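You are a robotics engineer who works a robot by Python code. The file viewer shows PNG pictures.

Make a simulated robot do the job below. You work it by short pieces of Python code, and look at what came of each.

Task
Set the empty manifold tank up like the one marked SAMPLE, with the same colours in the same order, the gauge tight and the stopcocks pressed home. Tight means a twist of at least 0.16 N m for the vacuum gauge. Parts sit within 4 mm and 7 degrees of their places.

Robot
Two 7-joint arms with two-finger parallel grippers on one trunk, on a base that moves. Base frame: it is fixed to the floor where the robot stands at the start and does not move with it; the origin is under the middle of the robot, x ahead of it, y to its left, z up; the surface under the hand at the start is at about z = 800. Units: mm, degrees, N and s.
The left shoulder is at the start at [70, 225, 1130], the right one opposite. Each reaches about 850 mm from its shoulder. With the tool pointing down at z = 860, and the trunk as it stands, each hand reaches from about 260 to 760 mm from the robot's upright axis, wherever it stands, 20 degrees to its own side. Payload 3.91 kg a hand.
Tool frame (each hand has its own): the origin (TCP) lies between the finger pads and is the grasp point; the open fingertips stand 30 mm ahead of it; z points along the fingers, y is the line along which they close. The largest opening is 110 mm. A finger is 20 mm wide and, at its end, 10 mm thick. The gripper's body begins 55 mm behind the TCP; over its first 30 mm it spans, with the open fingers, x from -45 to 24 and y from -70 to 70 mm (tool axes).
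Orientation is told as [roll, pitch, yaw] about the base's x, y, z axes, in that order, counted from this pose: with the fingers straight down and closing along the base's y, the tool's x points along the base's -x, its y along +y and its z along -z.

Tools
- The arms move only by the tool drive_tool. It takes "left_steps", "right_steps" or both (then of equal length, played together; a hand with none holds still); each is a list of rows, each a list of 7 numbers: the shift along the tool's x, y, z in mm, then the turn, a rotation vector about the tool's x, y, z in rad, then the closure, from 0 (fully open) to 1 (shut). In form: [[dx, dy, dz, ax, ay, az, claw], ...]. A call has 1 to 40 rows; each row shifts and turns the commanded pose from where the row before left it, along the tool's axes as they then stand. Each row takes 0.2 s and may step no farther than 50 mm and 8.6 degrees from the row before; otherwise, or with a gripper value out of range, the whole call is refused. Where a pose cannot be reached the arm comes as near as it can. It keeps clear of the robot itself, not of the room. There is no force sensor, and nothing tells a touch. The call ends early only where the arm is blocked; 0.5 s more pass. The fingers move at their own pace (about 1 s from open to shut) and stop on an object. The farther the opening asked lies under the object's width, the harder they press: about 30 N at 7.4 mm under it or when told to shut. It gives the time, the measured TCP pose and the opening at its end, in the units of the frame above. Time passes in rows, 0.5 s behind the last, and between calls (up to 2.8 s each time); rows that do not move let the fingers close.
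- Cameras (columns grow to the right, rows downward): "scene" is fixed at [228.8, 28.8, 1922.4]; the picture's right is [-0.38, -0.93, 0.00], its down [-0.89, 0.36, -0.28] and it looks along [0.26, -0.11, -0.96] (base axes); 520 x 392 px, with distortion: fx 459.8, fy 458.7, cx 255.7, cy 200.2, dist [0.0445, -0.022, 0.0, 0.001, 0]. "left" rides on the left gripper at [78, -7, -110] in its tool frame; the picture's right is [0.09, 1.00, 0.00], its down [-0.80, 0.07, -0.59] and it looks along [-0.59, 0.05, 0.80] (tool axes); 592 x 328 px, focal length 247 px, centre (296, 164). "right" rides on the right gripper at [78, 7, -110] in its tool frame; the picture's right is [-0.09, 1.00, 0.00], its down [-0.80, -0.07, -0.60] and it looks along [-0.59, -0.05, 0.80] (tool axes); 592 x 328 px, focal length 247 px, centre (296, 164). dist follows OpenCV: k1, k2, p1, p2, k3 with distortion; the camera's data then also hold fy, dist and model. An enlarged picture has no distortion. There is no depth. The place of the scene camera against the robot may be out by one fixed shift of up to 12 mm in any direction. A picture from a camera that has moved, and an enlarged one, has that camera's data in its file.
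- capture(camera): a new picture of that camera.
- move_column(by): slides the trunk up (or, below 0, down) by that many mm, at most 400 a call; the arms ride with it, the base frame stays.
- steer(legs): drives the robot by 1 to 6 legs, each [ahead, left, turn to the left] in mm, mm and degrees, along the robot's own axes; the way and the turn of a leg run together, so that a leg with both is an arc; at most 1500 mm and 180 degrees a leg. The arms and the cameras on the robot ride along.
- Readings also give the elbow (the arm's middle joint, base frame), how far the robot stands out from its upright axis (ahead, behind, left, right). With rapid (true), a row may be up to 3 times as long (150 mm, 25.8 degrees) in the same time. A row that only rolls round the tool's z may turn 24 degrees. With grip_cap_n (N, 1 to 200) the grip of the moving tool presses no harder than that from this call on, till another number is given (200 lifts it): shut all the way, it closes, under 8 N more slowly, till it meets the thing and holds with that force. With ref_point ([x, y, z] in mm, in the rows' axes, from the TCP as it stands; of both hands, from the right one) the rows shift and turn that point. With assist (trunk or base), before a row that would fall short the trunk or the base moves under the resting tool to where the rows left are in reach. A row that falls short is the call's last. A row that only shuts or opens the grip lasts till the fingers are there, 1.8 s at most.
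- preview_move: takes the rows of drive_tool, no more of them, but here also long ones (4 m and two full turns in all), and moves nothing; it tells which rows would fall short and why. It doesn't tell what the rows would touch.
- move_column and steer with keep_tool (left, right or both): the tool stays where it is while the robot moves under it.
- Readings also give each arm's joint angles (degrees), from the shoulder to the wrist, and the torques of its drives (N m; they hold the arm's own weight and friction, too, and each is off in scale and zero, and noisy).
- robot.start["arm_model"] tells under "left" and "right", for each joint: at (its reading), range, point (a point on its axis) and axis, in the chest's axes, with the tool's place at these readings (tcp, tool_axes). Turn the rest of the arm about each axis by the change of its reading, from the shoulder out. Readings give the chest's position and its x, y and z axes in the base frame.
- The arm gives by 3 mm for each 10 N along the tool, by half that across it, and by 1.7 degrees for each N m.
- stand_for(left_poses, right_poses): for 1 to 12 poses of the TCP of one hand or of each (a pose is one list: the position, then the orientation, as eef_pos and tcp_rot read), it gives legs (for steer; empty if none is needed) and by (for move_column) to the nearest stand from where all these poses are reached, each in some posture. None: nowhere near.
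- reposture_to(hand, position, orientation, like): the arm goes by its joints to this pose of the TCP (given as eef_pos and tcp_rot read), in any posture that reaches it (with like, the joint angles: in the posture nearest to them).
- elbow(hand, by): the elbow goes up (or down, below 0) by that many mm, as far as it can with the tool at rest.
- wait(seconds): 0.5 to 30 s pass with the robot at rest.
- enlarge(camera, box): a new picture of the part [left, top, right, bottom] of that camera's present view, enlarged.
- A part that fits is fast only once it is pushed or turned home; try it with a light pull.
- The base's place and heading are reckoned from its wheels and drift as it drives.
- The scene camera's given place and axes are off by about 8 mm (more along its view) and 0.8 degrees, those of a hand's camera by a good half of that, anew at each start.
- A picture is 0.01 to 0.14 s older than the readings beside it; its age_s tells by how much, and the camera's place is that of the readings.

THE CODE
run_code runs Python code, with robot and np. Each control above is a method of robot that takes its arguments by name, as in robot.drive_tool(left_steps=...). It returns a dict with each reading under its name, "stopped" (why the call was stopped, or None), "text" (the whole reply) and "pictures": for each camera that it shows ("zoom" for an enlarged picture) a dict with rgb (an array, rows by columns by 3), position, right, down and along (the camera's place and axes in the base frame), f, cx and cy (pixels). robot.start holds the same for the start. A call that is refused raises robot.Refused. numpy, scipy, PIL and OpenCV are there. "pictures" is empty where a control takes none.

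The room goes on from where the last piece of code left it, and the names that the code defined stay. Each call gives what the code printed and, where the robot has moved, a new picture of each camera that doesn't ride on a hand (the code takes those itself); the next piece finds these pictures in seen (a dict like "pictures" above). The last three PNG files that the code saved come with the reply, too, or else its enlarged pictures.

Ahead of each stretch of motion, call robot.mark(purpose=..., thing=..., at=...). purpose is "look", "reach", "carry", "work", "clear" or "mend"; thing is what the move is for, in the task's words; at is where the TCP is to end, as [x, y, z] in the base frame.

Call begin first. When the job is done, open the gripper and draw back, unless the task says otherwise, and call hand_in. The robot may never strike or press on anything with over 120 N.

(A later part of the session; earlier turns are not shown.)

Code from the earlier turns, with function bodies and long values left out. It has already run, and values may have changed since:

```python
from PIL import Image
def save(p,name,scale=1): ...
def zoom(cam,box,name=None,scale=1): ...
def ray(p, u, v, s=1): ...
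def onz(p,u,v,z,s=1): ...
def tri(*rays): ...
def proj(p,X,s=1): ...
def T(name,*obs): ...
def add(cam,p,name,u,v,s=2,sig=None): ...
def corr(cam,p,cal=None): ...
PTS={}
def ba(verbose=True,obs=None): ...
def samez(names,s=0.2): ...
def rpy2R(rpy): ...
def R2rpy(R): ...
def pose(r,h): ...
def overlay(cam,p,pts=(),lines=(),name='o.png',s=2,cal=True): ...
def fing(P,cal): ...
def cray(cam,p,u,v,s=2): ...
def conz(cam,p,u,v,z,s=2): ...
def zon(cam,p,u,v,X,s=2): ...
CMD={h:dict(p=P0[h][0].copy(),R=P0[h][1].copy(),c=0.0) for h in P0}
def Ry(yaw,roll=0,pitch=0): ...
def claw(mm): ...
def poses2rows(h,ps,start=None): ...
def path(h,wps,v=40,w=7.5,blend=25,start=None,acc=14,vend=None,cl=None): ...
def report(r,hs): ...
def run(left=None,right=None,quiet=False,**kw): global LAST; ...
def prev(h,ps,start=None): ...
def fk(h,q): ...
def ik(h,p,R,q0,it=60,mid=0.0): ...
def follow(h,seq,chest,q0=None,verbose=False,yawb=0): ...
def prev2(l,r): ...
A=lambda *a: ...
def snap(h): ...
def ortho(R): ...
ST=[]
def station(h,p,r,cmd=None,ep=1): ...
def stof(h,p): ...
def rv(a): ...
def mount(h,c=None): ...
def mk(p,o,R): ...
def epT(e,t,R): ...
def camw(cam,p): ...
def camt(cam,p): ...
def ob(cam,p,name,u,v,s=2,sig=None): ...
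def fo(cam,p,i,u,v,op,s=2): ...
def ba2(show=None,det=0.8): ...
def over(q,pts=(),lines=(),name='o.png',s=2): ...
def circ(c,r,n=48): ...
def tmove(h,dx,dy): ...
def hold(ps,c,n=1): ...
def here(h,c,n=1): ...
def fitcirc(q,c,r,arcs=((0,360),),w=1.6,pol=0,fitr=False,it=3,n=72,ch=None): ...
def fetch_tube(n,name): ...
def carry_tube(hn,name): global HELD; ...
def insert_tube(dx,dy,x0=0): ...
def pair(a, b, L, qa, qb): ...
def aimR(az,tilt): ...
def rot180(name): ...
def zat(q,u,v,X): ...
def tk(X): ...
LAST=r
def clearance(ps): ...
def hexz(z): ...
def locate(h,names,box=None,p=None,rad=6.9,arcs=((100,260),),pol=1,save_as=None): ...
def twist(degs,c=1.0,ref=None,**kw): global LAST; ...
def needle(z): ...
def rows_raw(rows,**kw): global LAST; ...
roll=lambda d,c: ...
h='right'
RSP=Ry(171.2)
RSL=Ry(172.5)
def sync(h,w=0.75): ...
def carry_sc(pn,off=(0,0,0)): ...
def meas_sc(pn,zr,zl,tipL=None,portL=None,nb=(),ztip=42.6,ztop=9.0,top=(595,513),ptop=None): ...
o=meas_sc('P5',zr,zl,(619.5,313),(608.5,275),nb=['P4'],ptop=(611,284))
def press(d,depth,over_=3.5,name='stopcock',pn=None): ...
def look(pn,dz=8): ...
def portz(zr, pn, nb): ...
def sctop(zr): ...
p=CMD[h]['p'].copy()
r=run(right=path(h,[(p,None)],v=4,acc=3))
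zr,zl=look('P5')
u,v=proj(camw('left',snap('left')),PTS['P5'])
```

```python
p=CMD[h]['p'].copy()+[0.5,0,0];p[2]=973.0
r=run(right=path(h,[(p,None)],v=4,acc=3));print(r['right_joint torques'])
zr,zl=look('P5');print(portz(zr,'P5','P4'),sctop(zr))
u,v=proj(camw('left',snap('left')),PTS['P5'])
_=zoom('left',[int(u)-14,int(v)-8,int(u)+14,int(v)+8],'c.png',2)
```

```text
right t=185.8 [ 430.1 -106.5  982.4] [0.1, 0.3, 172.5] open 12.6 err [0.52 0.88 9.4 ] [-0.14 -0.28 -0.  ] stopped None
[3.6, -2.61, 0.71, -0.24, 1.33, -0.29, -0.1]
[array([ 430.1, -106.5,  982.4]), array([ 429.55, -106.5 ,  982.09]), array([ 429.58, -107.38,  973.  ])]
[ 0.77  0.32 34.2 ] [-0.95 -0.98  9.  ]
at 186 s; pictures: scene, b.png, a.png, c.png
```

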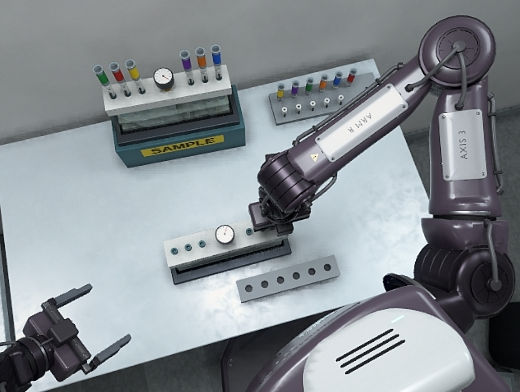

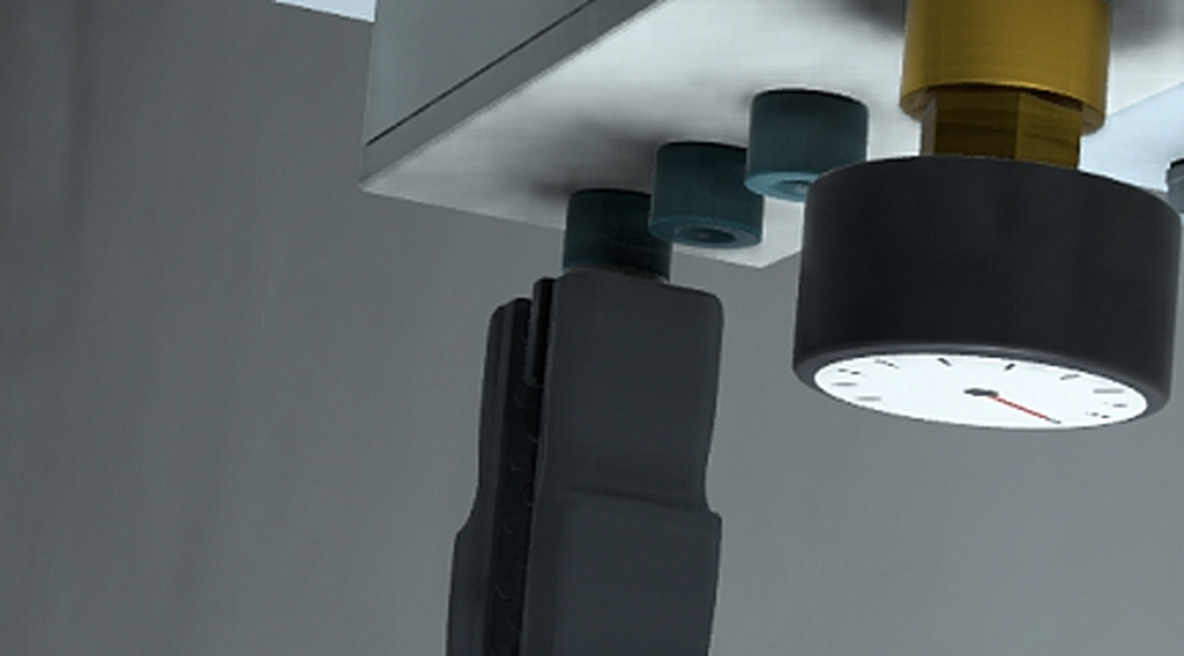

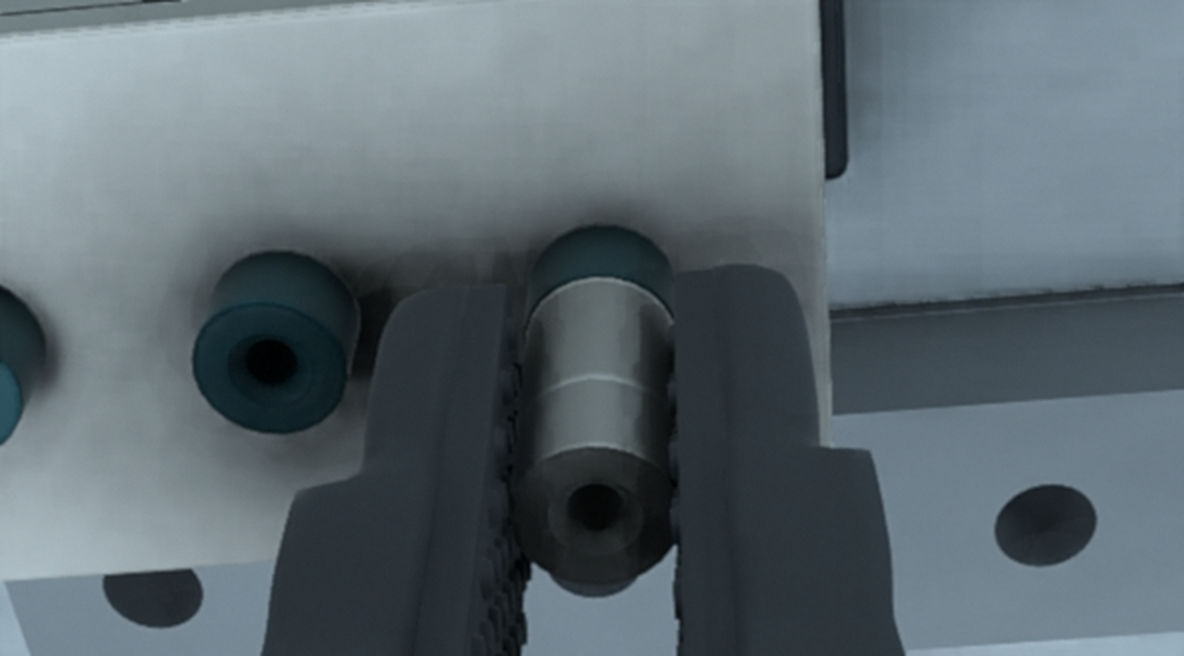

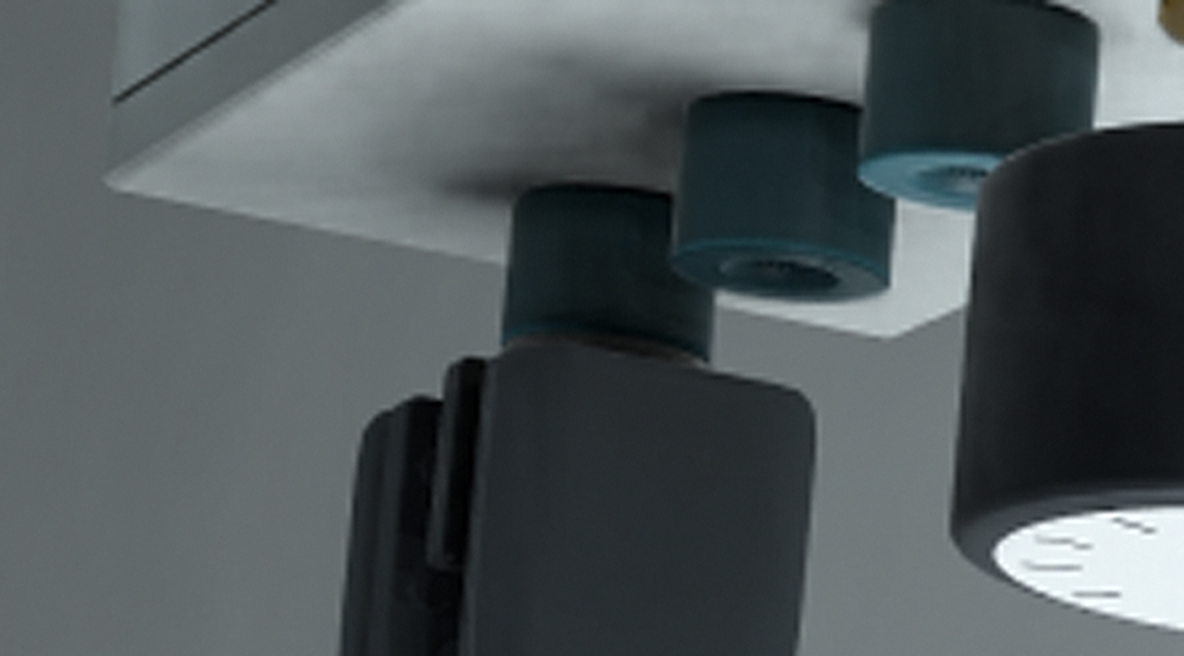

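```python
BOX=[int(u)-34,int(v)-26,int(u)+14,int(v)+8]
zb=zoom('left',BOX,'a.png',2)
p=CMD[h]['p'].copy();p[2]=984.9
r=run(right=path(h,[(p,None)],v=5,acc=3));print(r['right_joint torques'])
pp=snap(h);station(h,pp,LAST,CMD[h],ep=2);print(ST[-1]['ts'])
zr=zoom(h,[235,95,345,180],'b.png',2);print(portz(zr,'P5','P4'),sctop(zr))
zb=zoom('left',BOX,'c.png',2)
```

```text
right t=186.8 [ 430.  -106.9  981. ] [0.2, -0.2, 172.6] open 12.5 err [ 0.42  0.48 -3.9 ] [-0.17  0.22  0.1 ] stopped None
[13.53, 0.32, 7.46, -1.07, 0.22, -0.19, -0.1]
[array([ 430. , -106.9,  981. ]), array([ 430.53, -104.94,  981.2 ]), array([ 429.58, -107.38,  984.9 ])]
[ 0.75  0.32 34.2 ] [-0.25 -0.32  9.  ]
at 187 s; pictures: scene, a.png, b.png, c.png
```

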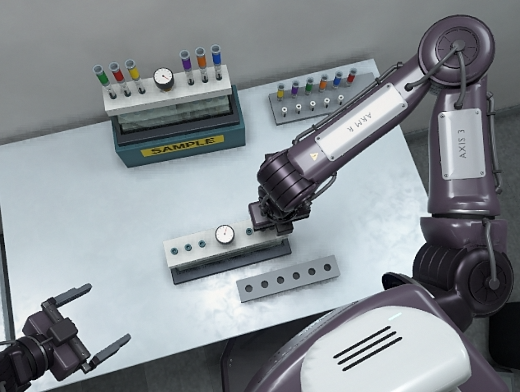

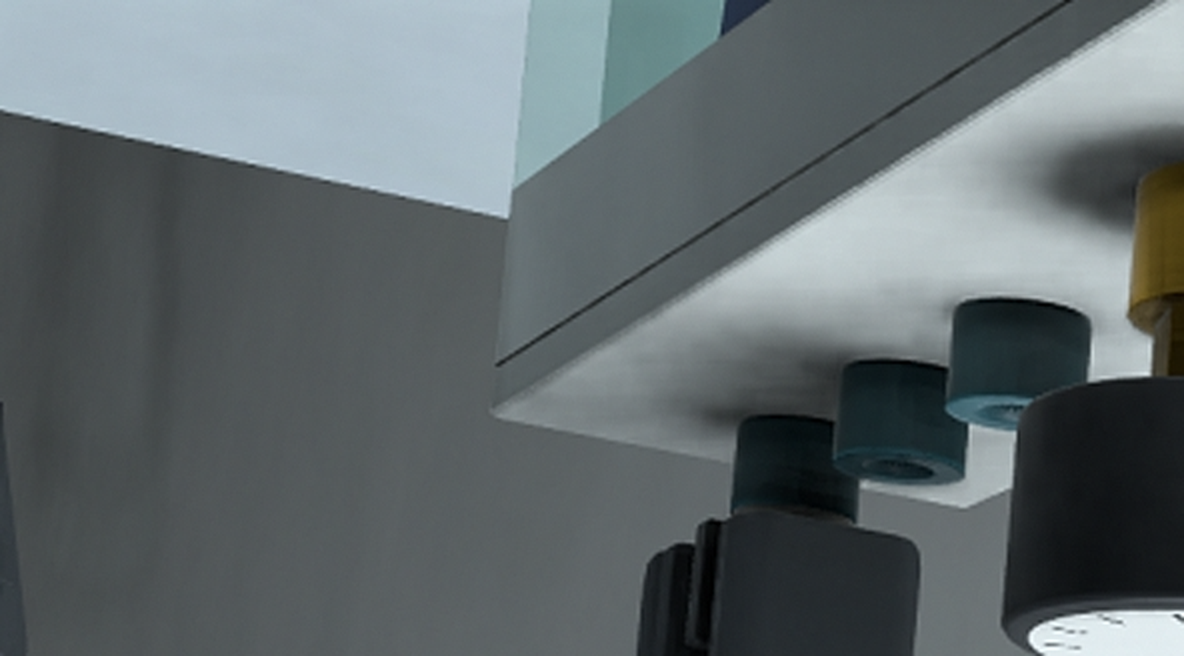

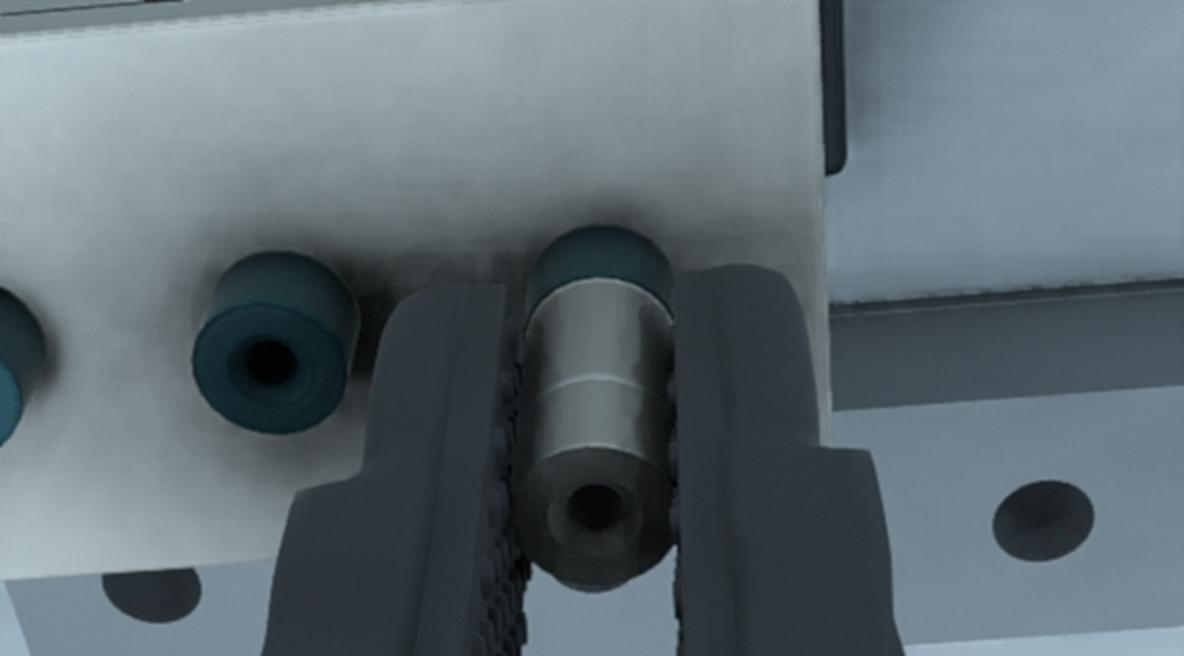

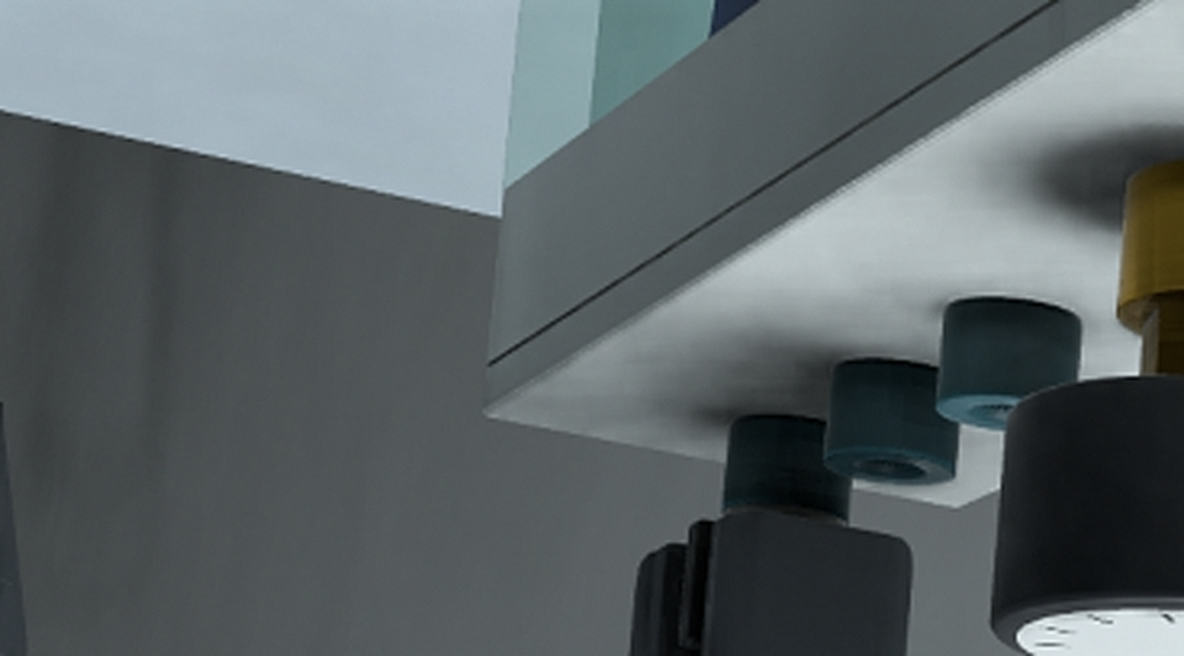

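```python
def to_sc(n,off=(0,0,0),zh=884):
    h='right';p=CMD[h]['p'].copy()
    robot.mark(purpose='clear',thing='stopcock',at=[float(p[0]),float(p[1]),1030.])
    p[2]-=1.0
    run(right=[(p,CMD[h]['R'],claw(19))]*2,quiet=True)
    tg=PTS[n]+np.array(off);tg[2]=zh
    robot.mark(purpose='reach',thing='stopcock',at=[float(tg[0]),float(tg[1]),848.5])
    wps=[([p[0],p[1],1050],None)]
    if p[1]>-60 or tg[1]>-400: wps.append(([545,-215 if tg[1]>-350 else -250,1015],None))
    wps+=[([tg[0],tg[1],945],RSP),(tg,None)]
    ps=path(h,wps,v=42,blend=32,acc=11,cl=(claw(28),0.25,1))
    t=prev(h,ps);print(len(ps),t,clearance(ps))
    if 'every row' not in t or min(clearance(ps))<22: return
    run(right=ps);pp=snap(h);station(h,pp,LAST,CMD[h],ep=2);print(ST[-1]['ts'])
    z=zoom(h,[200,70,380,190]);q=camt(h,z);s=ST[-1];R=s['R0'];t=np.mean(s['ts'][:2],0)
    c0=R.T@(PTS[n]-t);c,_,e=fitcirc(q,c0,6.6,arcs=((110,250),),pol=0,w=2.2)
    print('pred',c0,'fit',c,e);over(q,lines=[circ(c,6.6)],name='a.png')
    return c,z
def grip_sc(c):
    h='right';d=ST[[i for i in range(len(ST)) if ST[i]['h']==h][-1]]['R0']@c;tg=CMD[h]['p']+d+[0,0,8.9]
    ps=path(h,[([tg[0],tg[1],CMD[h]['p'][2]-9],None),(tg,None)],v=14,acc=7,blend=5);ps=hold(ps,1.0)
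    r=run(right=ps);pp=snap(h);station(h,pp,LAST,CMD[h],ep=2);print(ST[-1]['ts'])
    return r['right_opening']
c,z=to_sc('sc4',off=(0,0,0))
zl=zoom('left',[232,118,304,158],'b.png',2)
```

```text
17 every row is in reach (116, 28)
right t=192.4 [ 703.  -412.4  882.5] [0.3, 0.2, 171.1] open 27.6 err [ 1.6   0.84 -1.5 ] [-0.33 -0.15 -0.1 ] stopped None
[array([ 703. , -412.4,  882.5]), array([ 703.51, -413.59,  882.46]), array([ 701.4 , -413.24,  884.  ])]
pred [-1.91  0.37 42.86] fit [-2.49  0.07 42.86] 0.36615831255606723
at 192 s; pictures: scene, a.png, b.png
```

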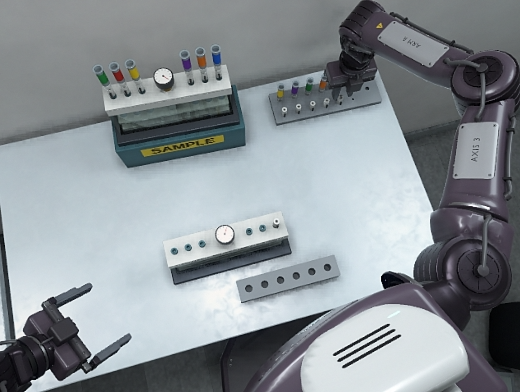

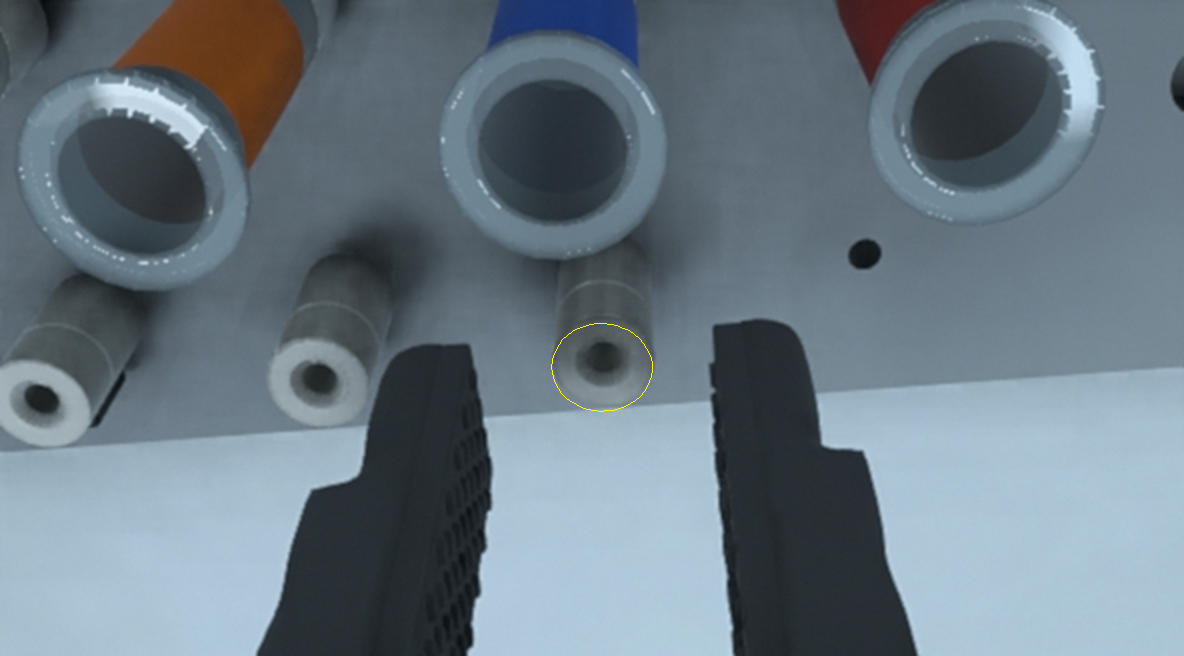

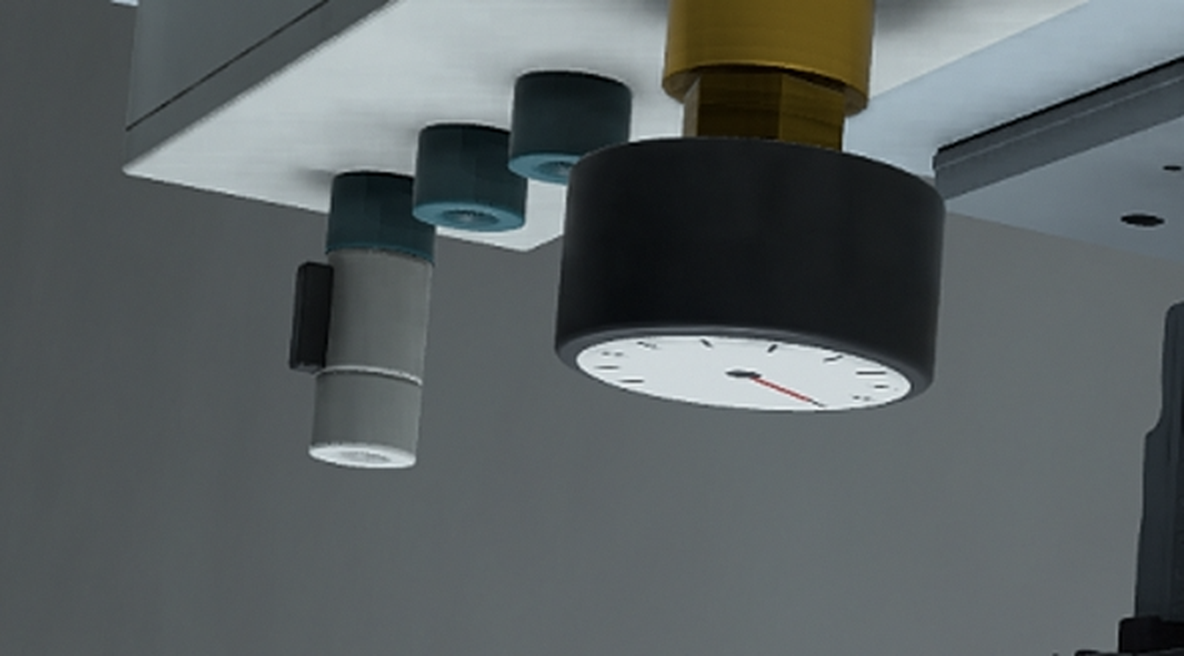

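```python
c=onz(camt('right',z),602,361,c[2],2);print(c)
op=grip_sc(c)
def carry_sc(pn,off=(-1.9,-1.0,0),zh=1000):
    h='right';p=CMD[h]['p'].copy()
    tg=PTS[pn]+np.array(off);tg[2]=zh
    robot.mark(purpose='carry',thing='stopcock',at=[float(PTS[pn][0]),float(PTS[pn][1]),981.])
    wps=[([p[0],p[1],930],None)]
    if tg[1]>-60 or p[1]>-400: wps.append(([545,-215 if p[1]>-350 else -250,1020],None))
    wps+=[([tg[0],tg[1],1052],RSL),(tg,None)]
    ps=path(h,wps,v=42,blend=36,acc=11)
    t=prev(h,ps);print(len(ps),t,clearance(ps))
    if 'every row' not in t or min(clearance(ps))<22: return
    run(right=ps);print(LAST['right_joint torques']);return look(pn)
if 11.5<op<13.5: zr,zl=carry_sc('P4')
```

```text
[-1.38  0.15 42.86]
right t=194.2 [ 700.9 -412.   847.5] [0.3, 0.1, 171.1] open 12.8 err [ 0.8   1.35 -2.54] [-0.31 -0.05 -0.1 ] stopped None
[array([ 700.9, -412. ,  847.5]), array([ 702.77, -413.5 ,  848.13]), array([ 700.1 , -413.35,  850.04])]
17 every row is in reach (102, 29)
right t=198.6 [433.2 -77.7 996.1] [0.2, 0.0, 172.6] open 12.7 err [ 0.47  0.53 -3.9 ] [-0.2   0.03  0.1 ] stopped None
[12.96, 0.95, 6.47, -1.28, 0.08, 0.0, -0.07]
[array([433.2, -77.7, 996.1]), array([434.25, -75.91, 997.17]), array([ 432.73,  -78.23, 1000.  ])]
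at 199 s; pictures: scene, b.png, a.png
```

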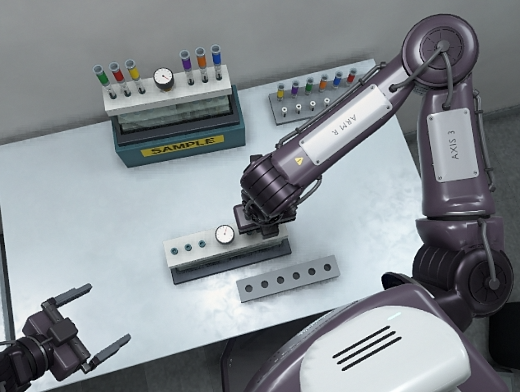

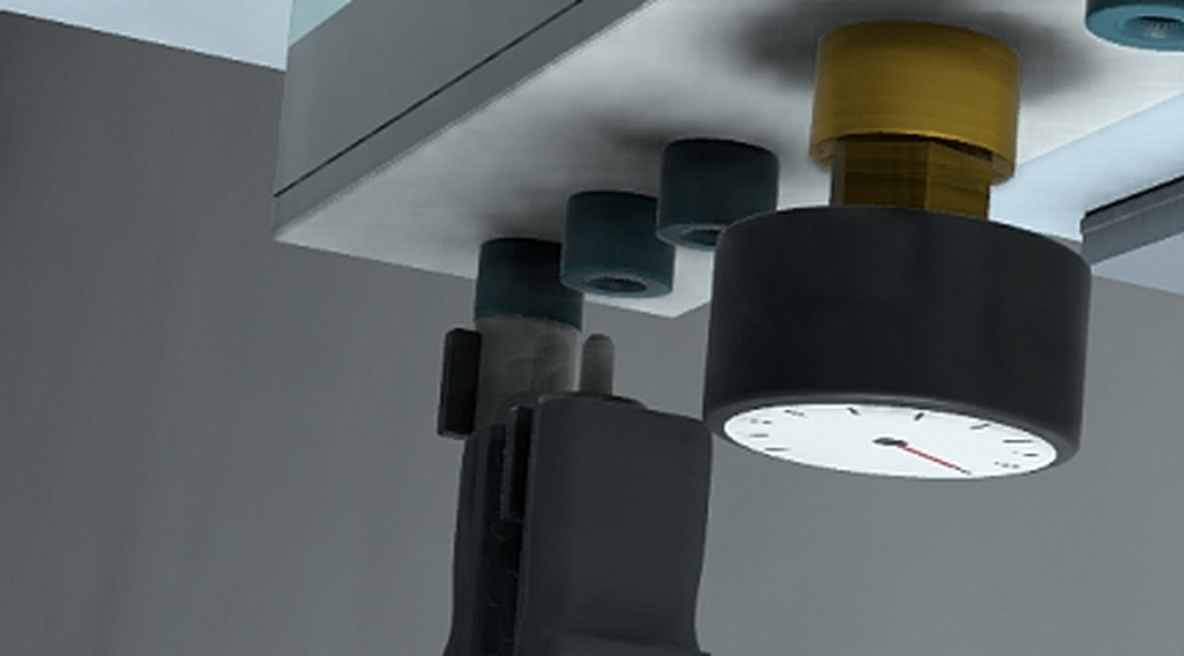

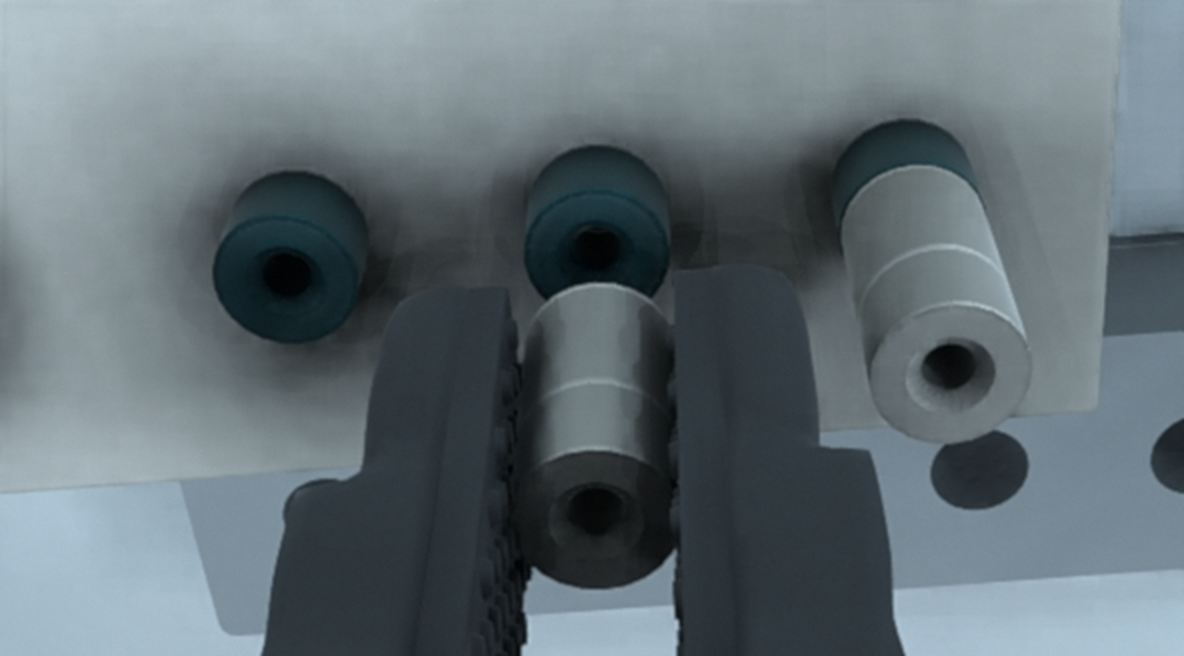

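```python
o=meas_sc('P4',zr,zl,(599,334),(617,283),nb=['P3'],ptop=(596,253),top=(596,519),ztip=42.3,ztop=8.7)
def seat(d,pn,nb):
    h='right';z0=CMD[h]['p'][2]-d[2]-8.4
    zr,zl=press(d,8.4,over_=10.8,pn=pn);a=portz(zr,pn,nb);ta=np.mean(ST[-2]['ts'][:2],0)
    Image.open('a.png').save('c.png')
    p=CMD[h]['p'].copy();p[2]=z0+1.0
    r=run(right=path(h,[(p,None)],v=5,acc=3));print(r['right_joint torques'])
    zr,zl=look(pn);b=portz(zr,pn,nb);print('pressed',a,'pulled',b,'lift',(b[0]-a[0])/0.58)
    return zr,zl
if np.linalg.norm((o['both']-o['right'])[:2])<0.9: zr,zl=seat(o['both'],'P4','P3')
```

```text
top [-0.22 -0.1   8.7 ] 0.01500156974086142 click [ 0.15 -0.05  8.7 ]
bottom [ 0.58 -0.02 33.9 ] 0.003601318034688994
port in tool [ 1.98 -0.49 48.95] 0.06997901231736314 zp from readings 49.83630116649876
 from P3 [ 1.52 -0.3  48.95] 0.028051606641958493
tip minus port (world): {'both': array([-1.66, -0.23,  6.67]), 'right': array([-1.18, -0.32,  6.65])}
right t=200.6 [433.8 -77.  981.1] [0.1, 0.3, 172.5] open 12.7 err [-0.58  1.01  6.97] [-0.14 -0.28 -0.  ] stopped None
[5.04, -0.8, 0.64, -1.3, 0.69, -0.42, -0.11]
[array([433.8, -77. , 981.1]), array([434.34, -77.2 , 981.55]), array([434.38, -78.01, 974.13])]
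right t=201.6 [434.  -77.1 981.1] [0.1, -0.1, 172.6] open 12.7 err [-0.38  0.91 -4.83] [-0.09  0.11  0.1 ] stopped None
[14.63, 1.28, 6.63, -0.84, -0.7, 0.09, 0.02]
[array([434. , -77.1, 981.1]), array([434.42, -76.31, 982.29]), array([434.38, -78.01, 985.93])]
pressed [-0.02  0.1  34.2 ] pulled [-0.04  0.06 34.2 ] lift -0.050771424683953216
at 202 s; pictures: scene, c.png, b.png, a.png
```

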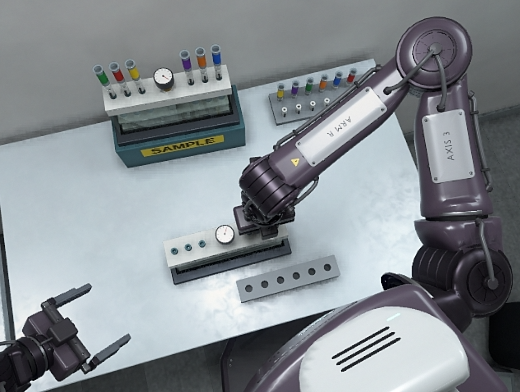

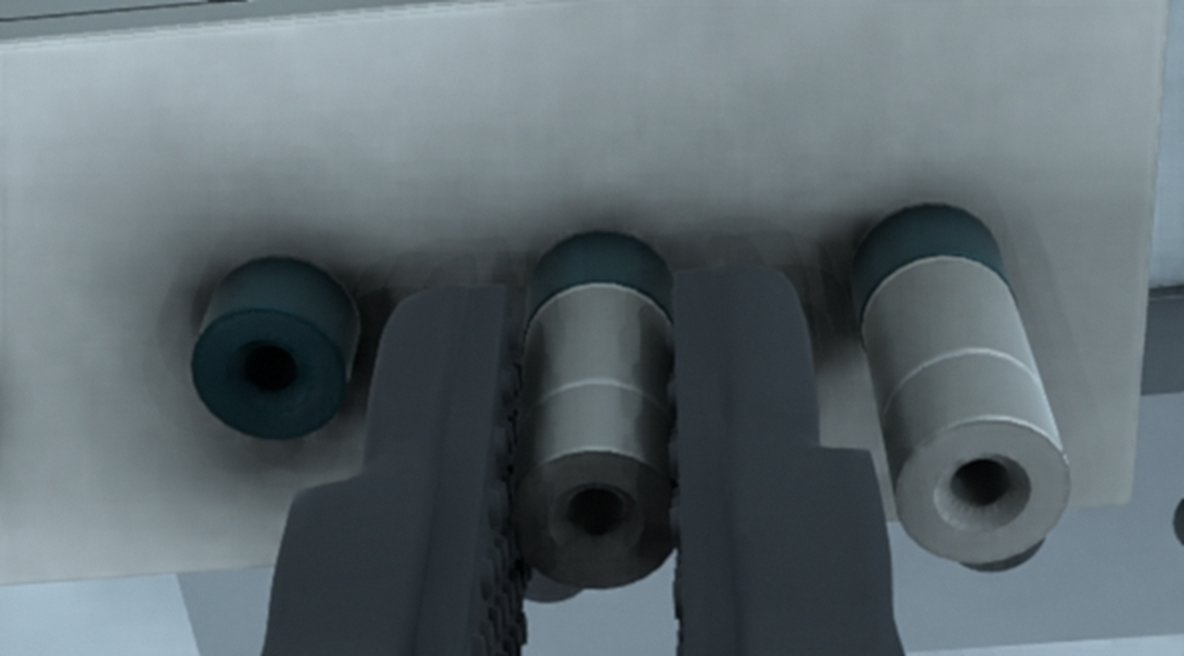

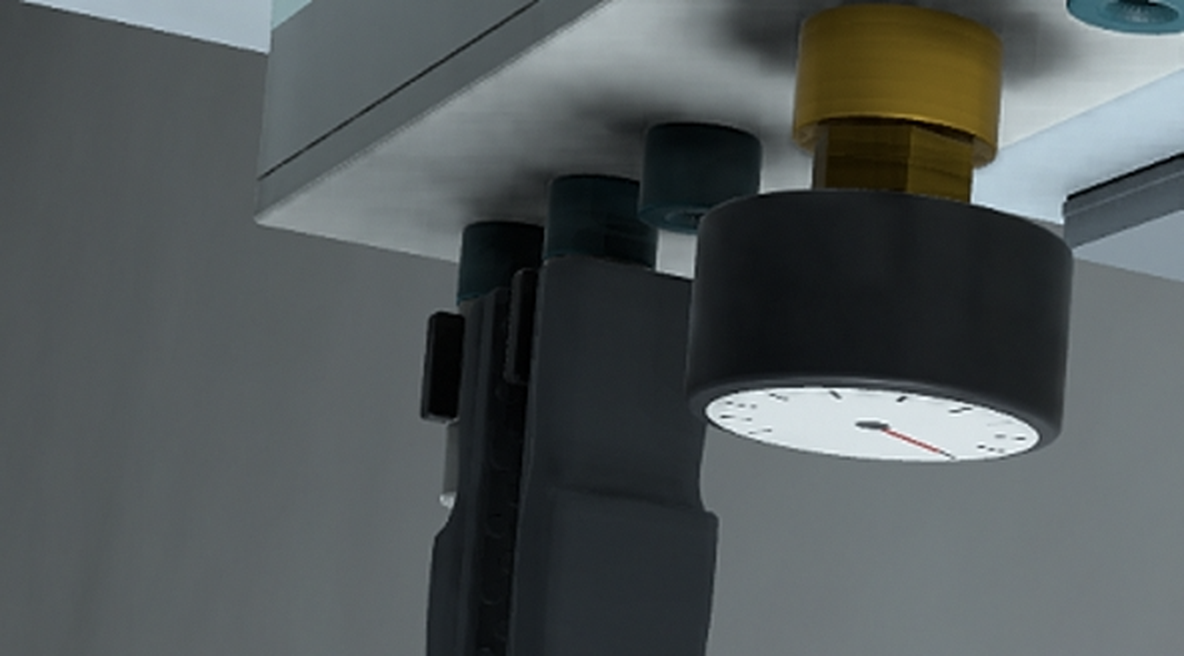

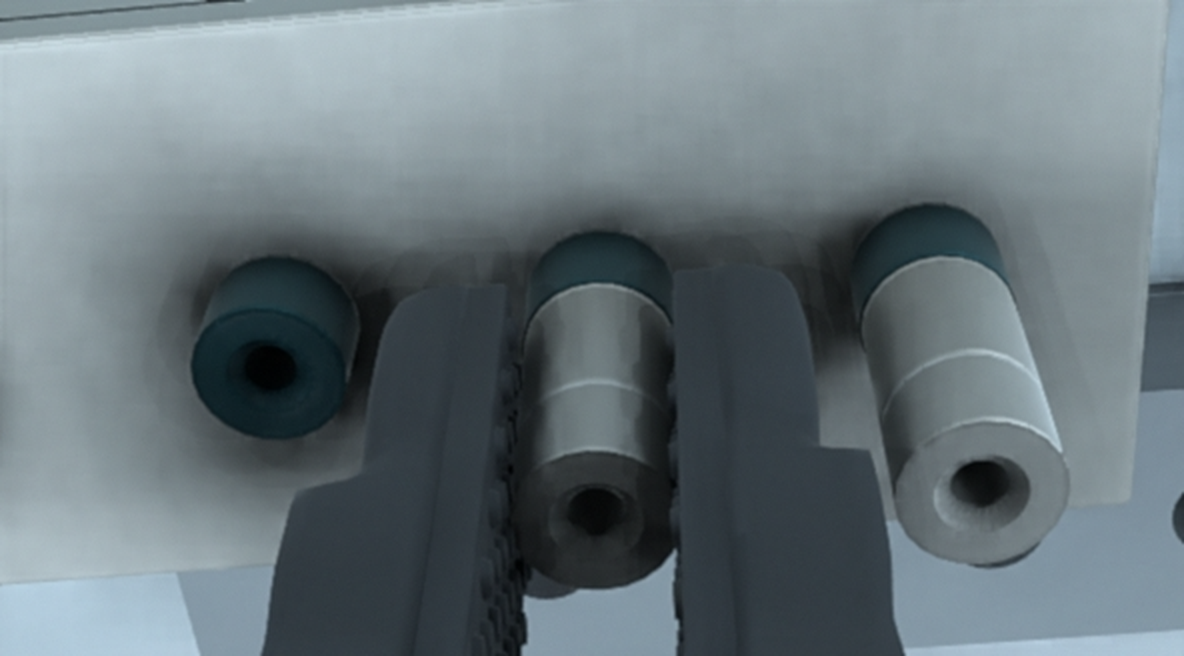

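```python
c,z=to_sc('sc3',off=(-1.6,-0.3,0))
```

```text
17 every row is in reach (115, 28)
right t=207.1 [ 707.1 -376.4  882.3] [0.1, 0.1, 171.2] open 27.2 err [ 1.48 -0.32 -1.7 ] [-0.11 -0.08 -0.  ] stopped None
[array([ 707.1, -376.4,  882.3]), array([ 707.19, -375.51,  882.91]), array([ 705.62, -376.08,  884.  ])]
pred [ 0.01 -0.31 42.91] fit [-0.63 -1.03 42.91] 0.16589008957140017
at 207 s; pictures: scene, a.png
```

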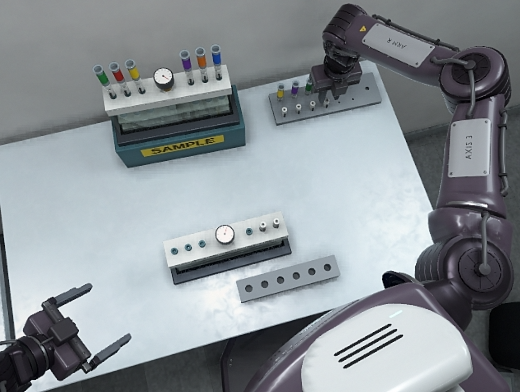

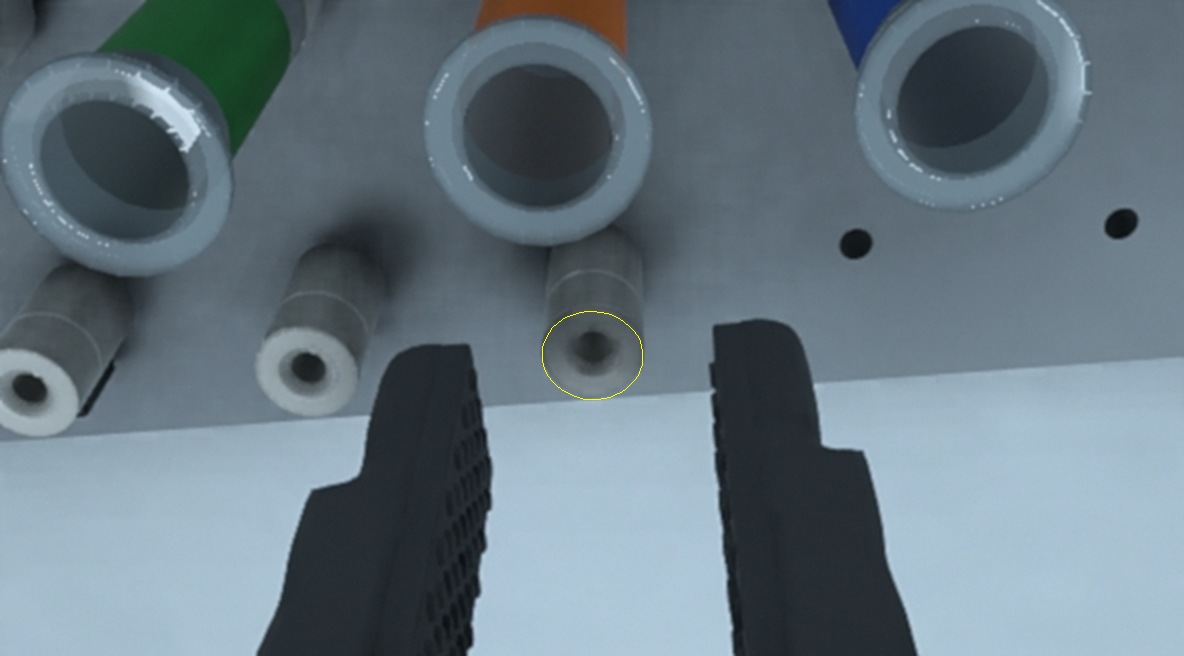

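```python
c=onz(camt('right',z),593,350,c[2],2);print(c)
op=grip_sc(c)
if 11.5<op<13.5: zr,zl=carry_sc('P3',off=(-1.1,-1.0,0))
```

```text
[ 0.33 -0.87 42.91]
right t=209.1 [ 706.7 -376.1  847.8] [0.3, 0.3, 171.0] open 12.7 err [ 0.61 -0.69 -2.19] [-0.34 -0.25 -0.2 ] stopped None
[array([ 706.7, -376.1,  847.8]), array([ 706.81, -373.8 ,  848.52]), array([ 706.09, -375.41,  849.99])]
18 every row is in reach (110, 28)
right t=213.8 [437.2 -48.2 993.1] [0.2, 0.3, 172.6] open 12.7 err [-0.23  0.28 -6.9 ] [-0.24 -0.27  0.1 ] stopped None
[13.79, 1.1, 6.92, -1.33, -0.02, 0.02, -0.03]
[array([437.2, -48.2, 993.1]), array([436.99, -47.74, 995.45]), array([ 437.43,  -48.48, 1000.  ])]
at 214 s; pictures: scene, b.png, a.png
```

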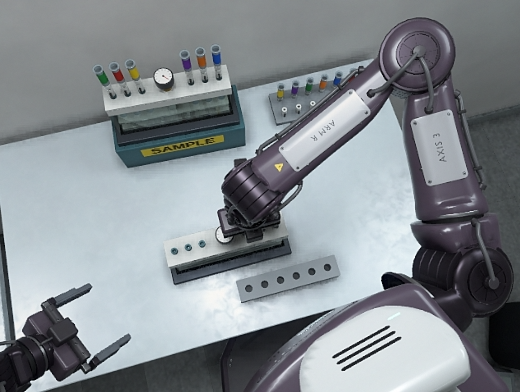

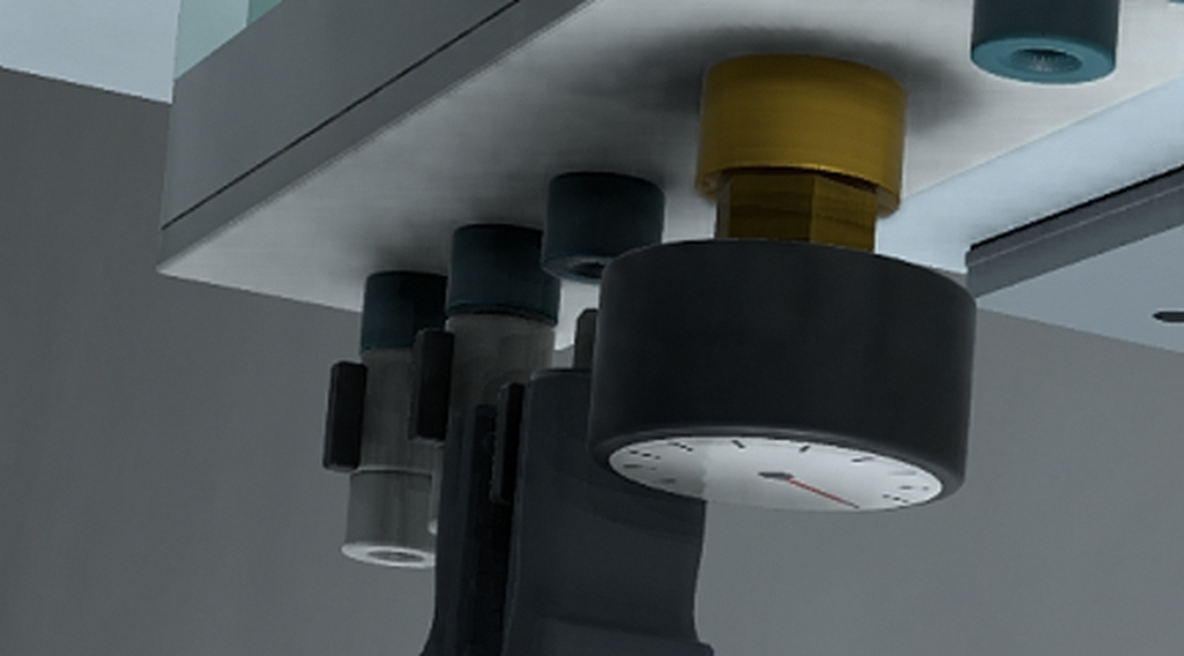

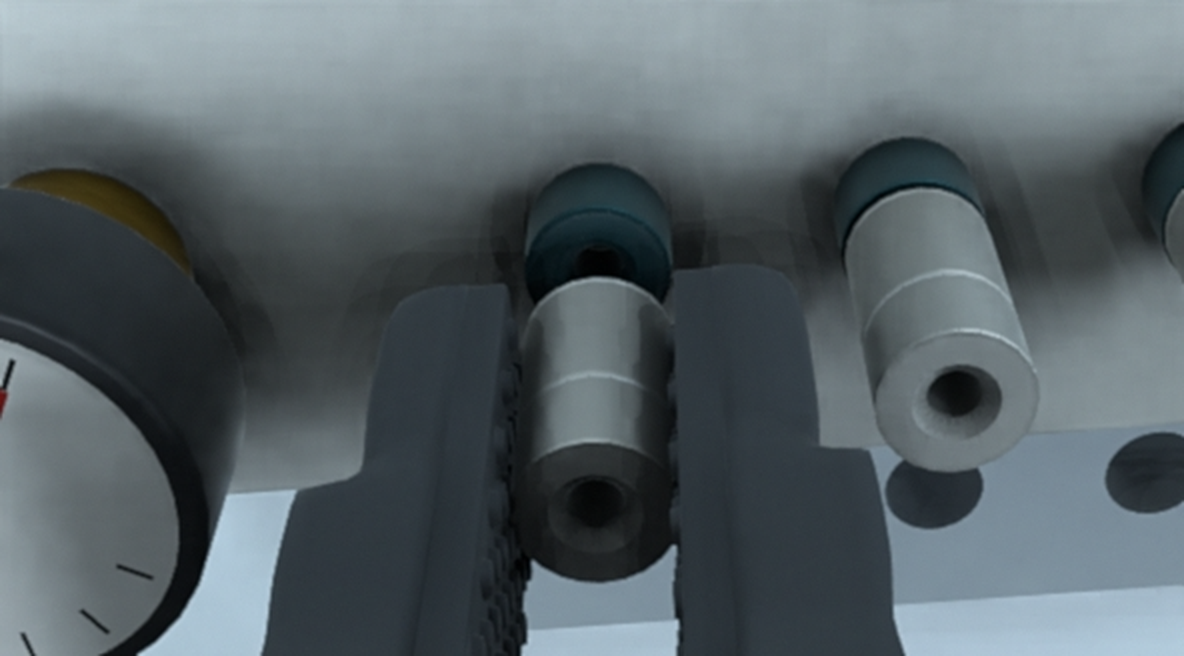

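```python
pl=snap('left');u,v=proj(camw('left',pl),PTS['P4'])
z1=zoom('left',[int(u)-18,int(v)-8,int(u)+12,int(v)+22],'a.png',2)
z2=zoom('right',[320,105,385,180],'b.png',2)
```

```text
at 214 s; pictures: a.png, b.png
```

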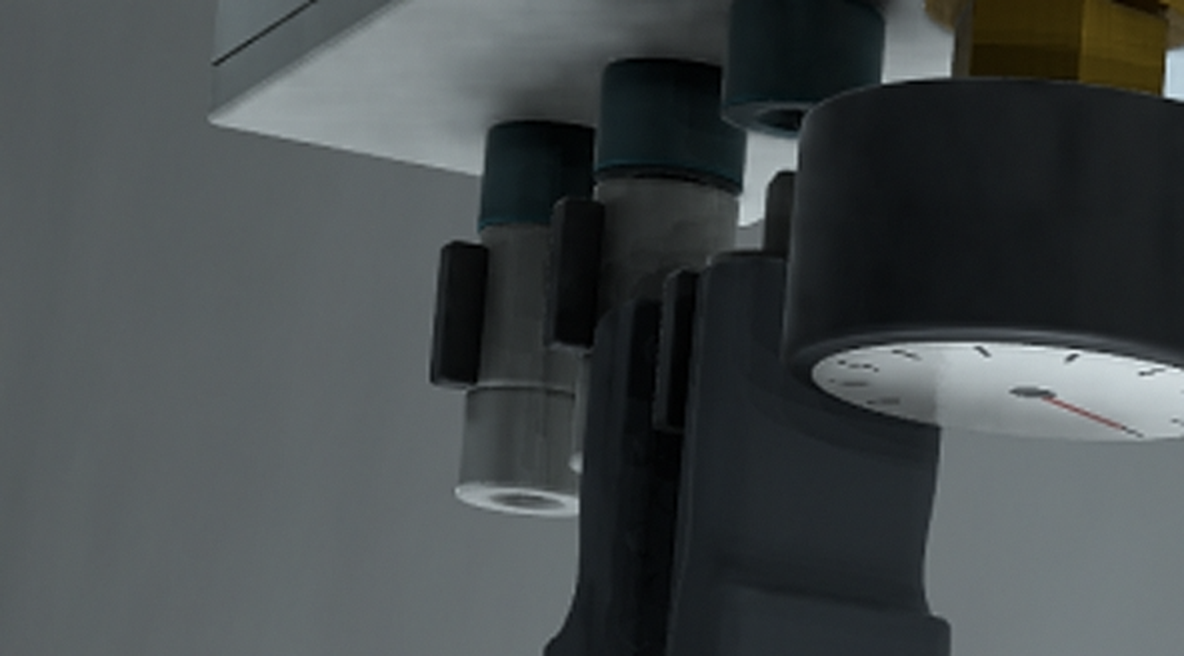

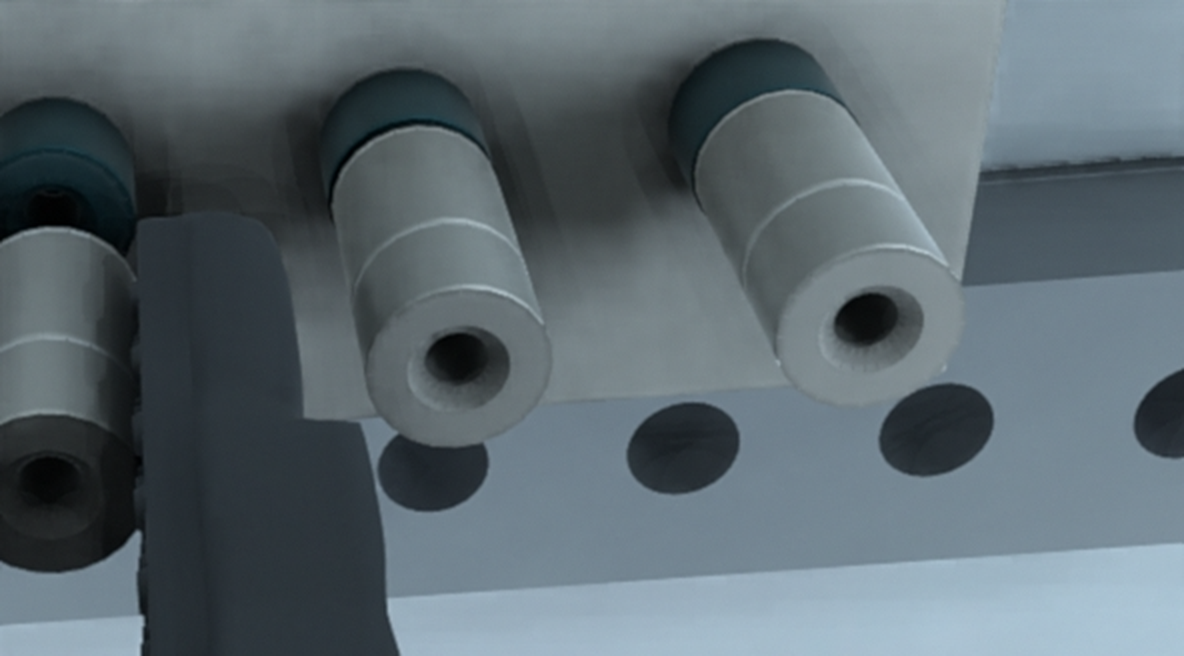

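```python
o=meas_sc('P3',zr,zl,(594,309),(600,268),ptop=(598,271),top=(596,511),ztip=42.8,ztop=9.2)
d=(o['both']+o['right']+[-0.45,0,0])/2;print(d)
z0=CMD[h]['p'][2]-d[2]-8.4
if np.linalg.norm((o['both']-o['right'])[:2])<1.2: zr,zl=press(d,8.4,over_=9.5,pn='P3')
```

```text
top [ 0.12 -0.09  9.2 ] 0.032797956721324795 click [ 0.56 -0.01  9.2 ]
bottom [ 0.88 -0.1  34.4 ] 0.031085615496060814
port in tool [ 0.77 -0.57 47.68] 0.061398274520163554 zp from readings 47.46344092705553
tip minus port (world): {'both': array([-0.2 , -0.43,  4.88]), 'right': array([ 0.29, -0.49,  4.88])}
[-0.18 -0.46  4.88]
right t=215.8 [437.6 -48.2 981.4] [0.1, 0.5, 172.7] open 12.7 err [-0.01 -0.18  4.18] [-0.16 -0.48  0.2 ] stopped None
[7.6, -0.99, 2.32, -1.07, 0.36, -0.16, -0.1]
[array([437.6, -48.2, 981.4]), array([437.3 , -46.64, 981.32]), array([437.61, -48.02, 977.22])]
at 216 s; pictures: scene, b.png, a.png
```

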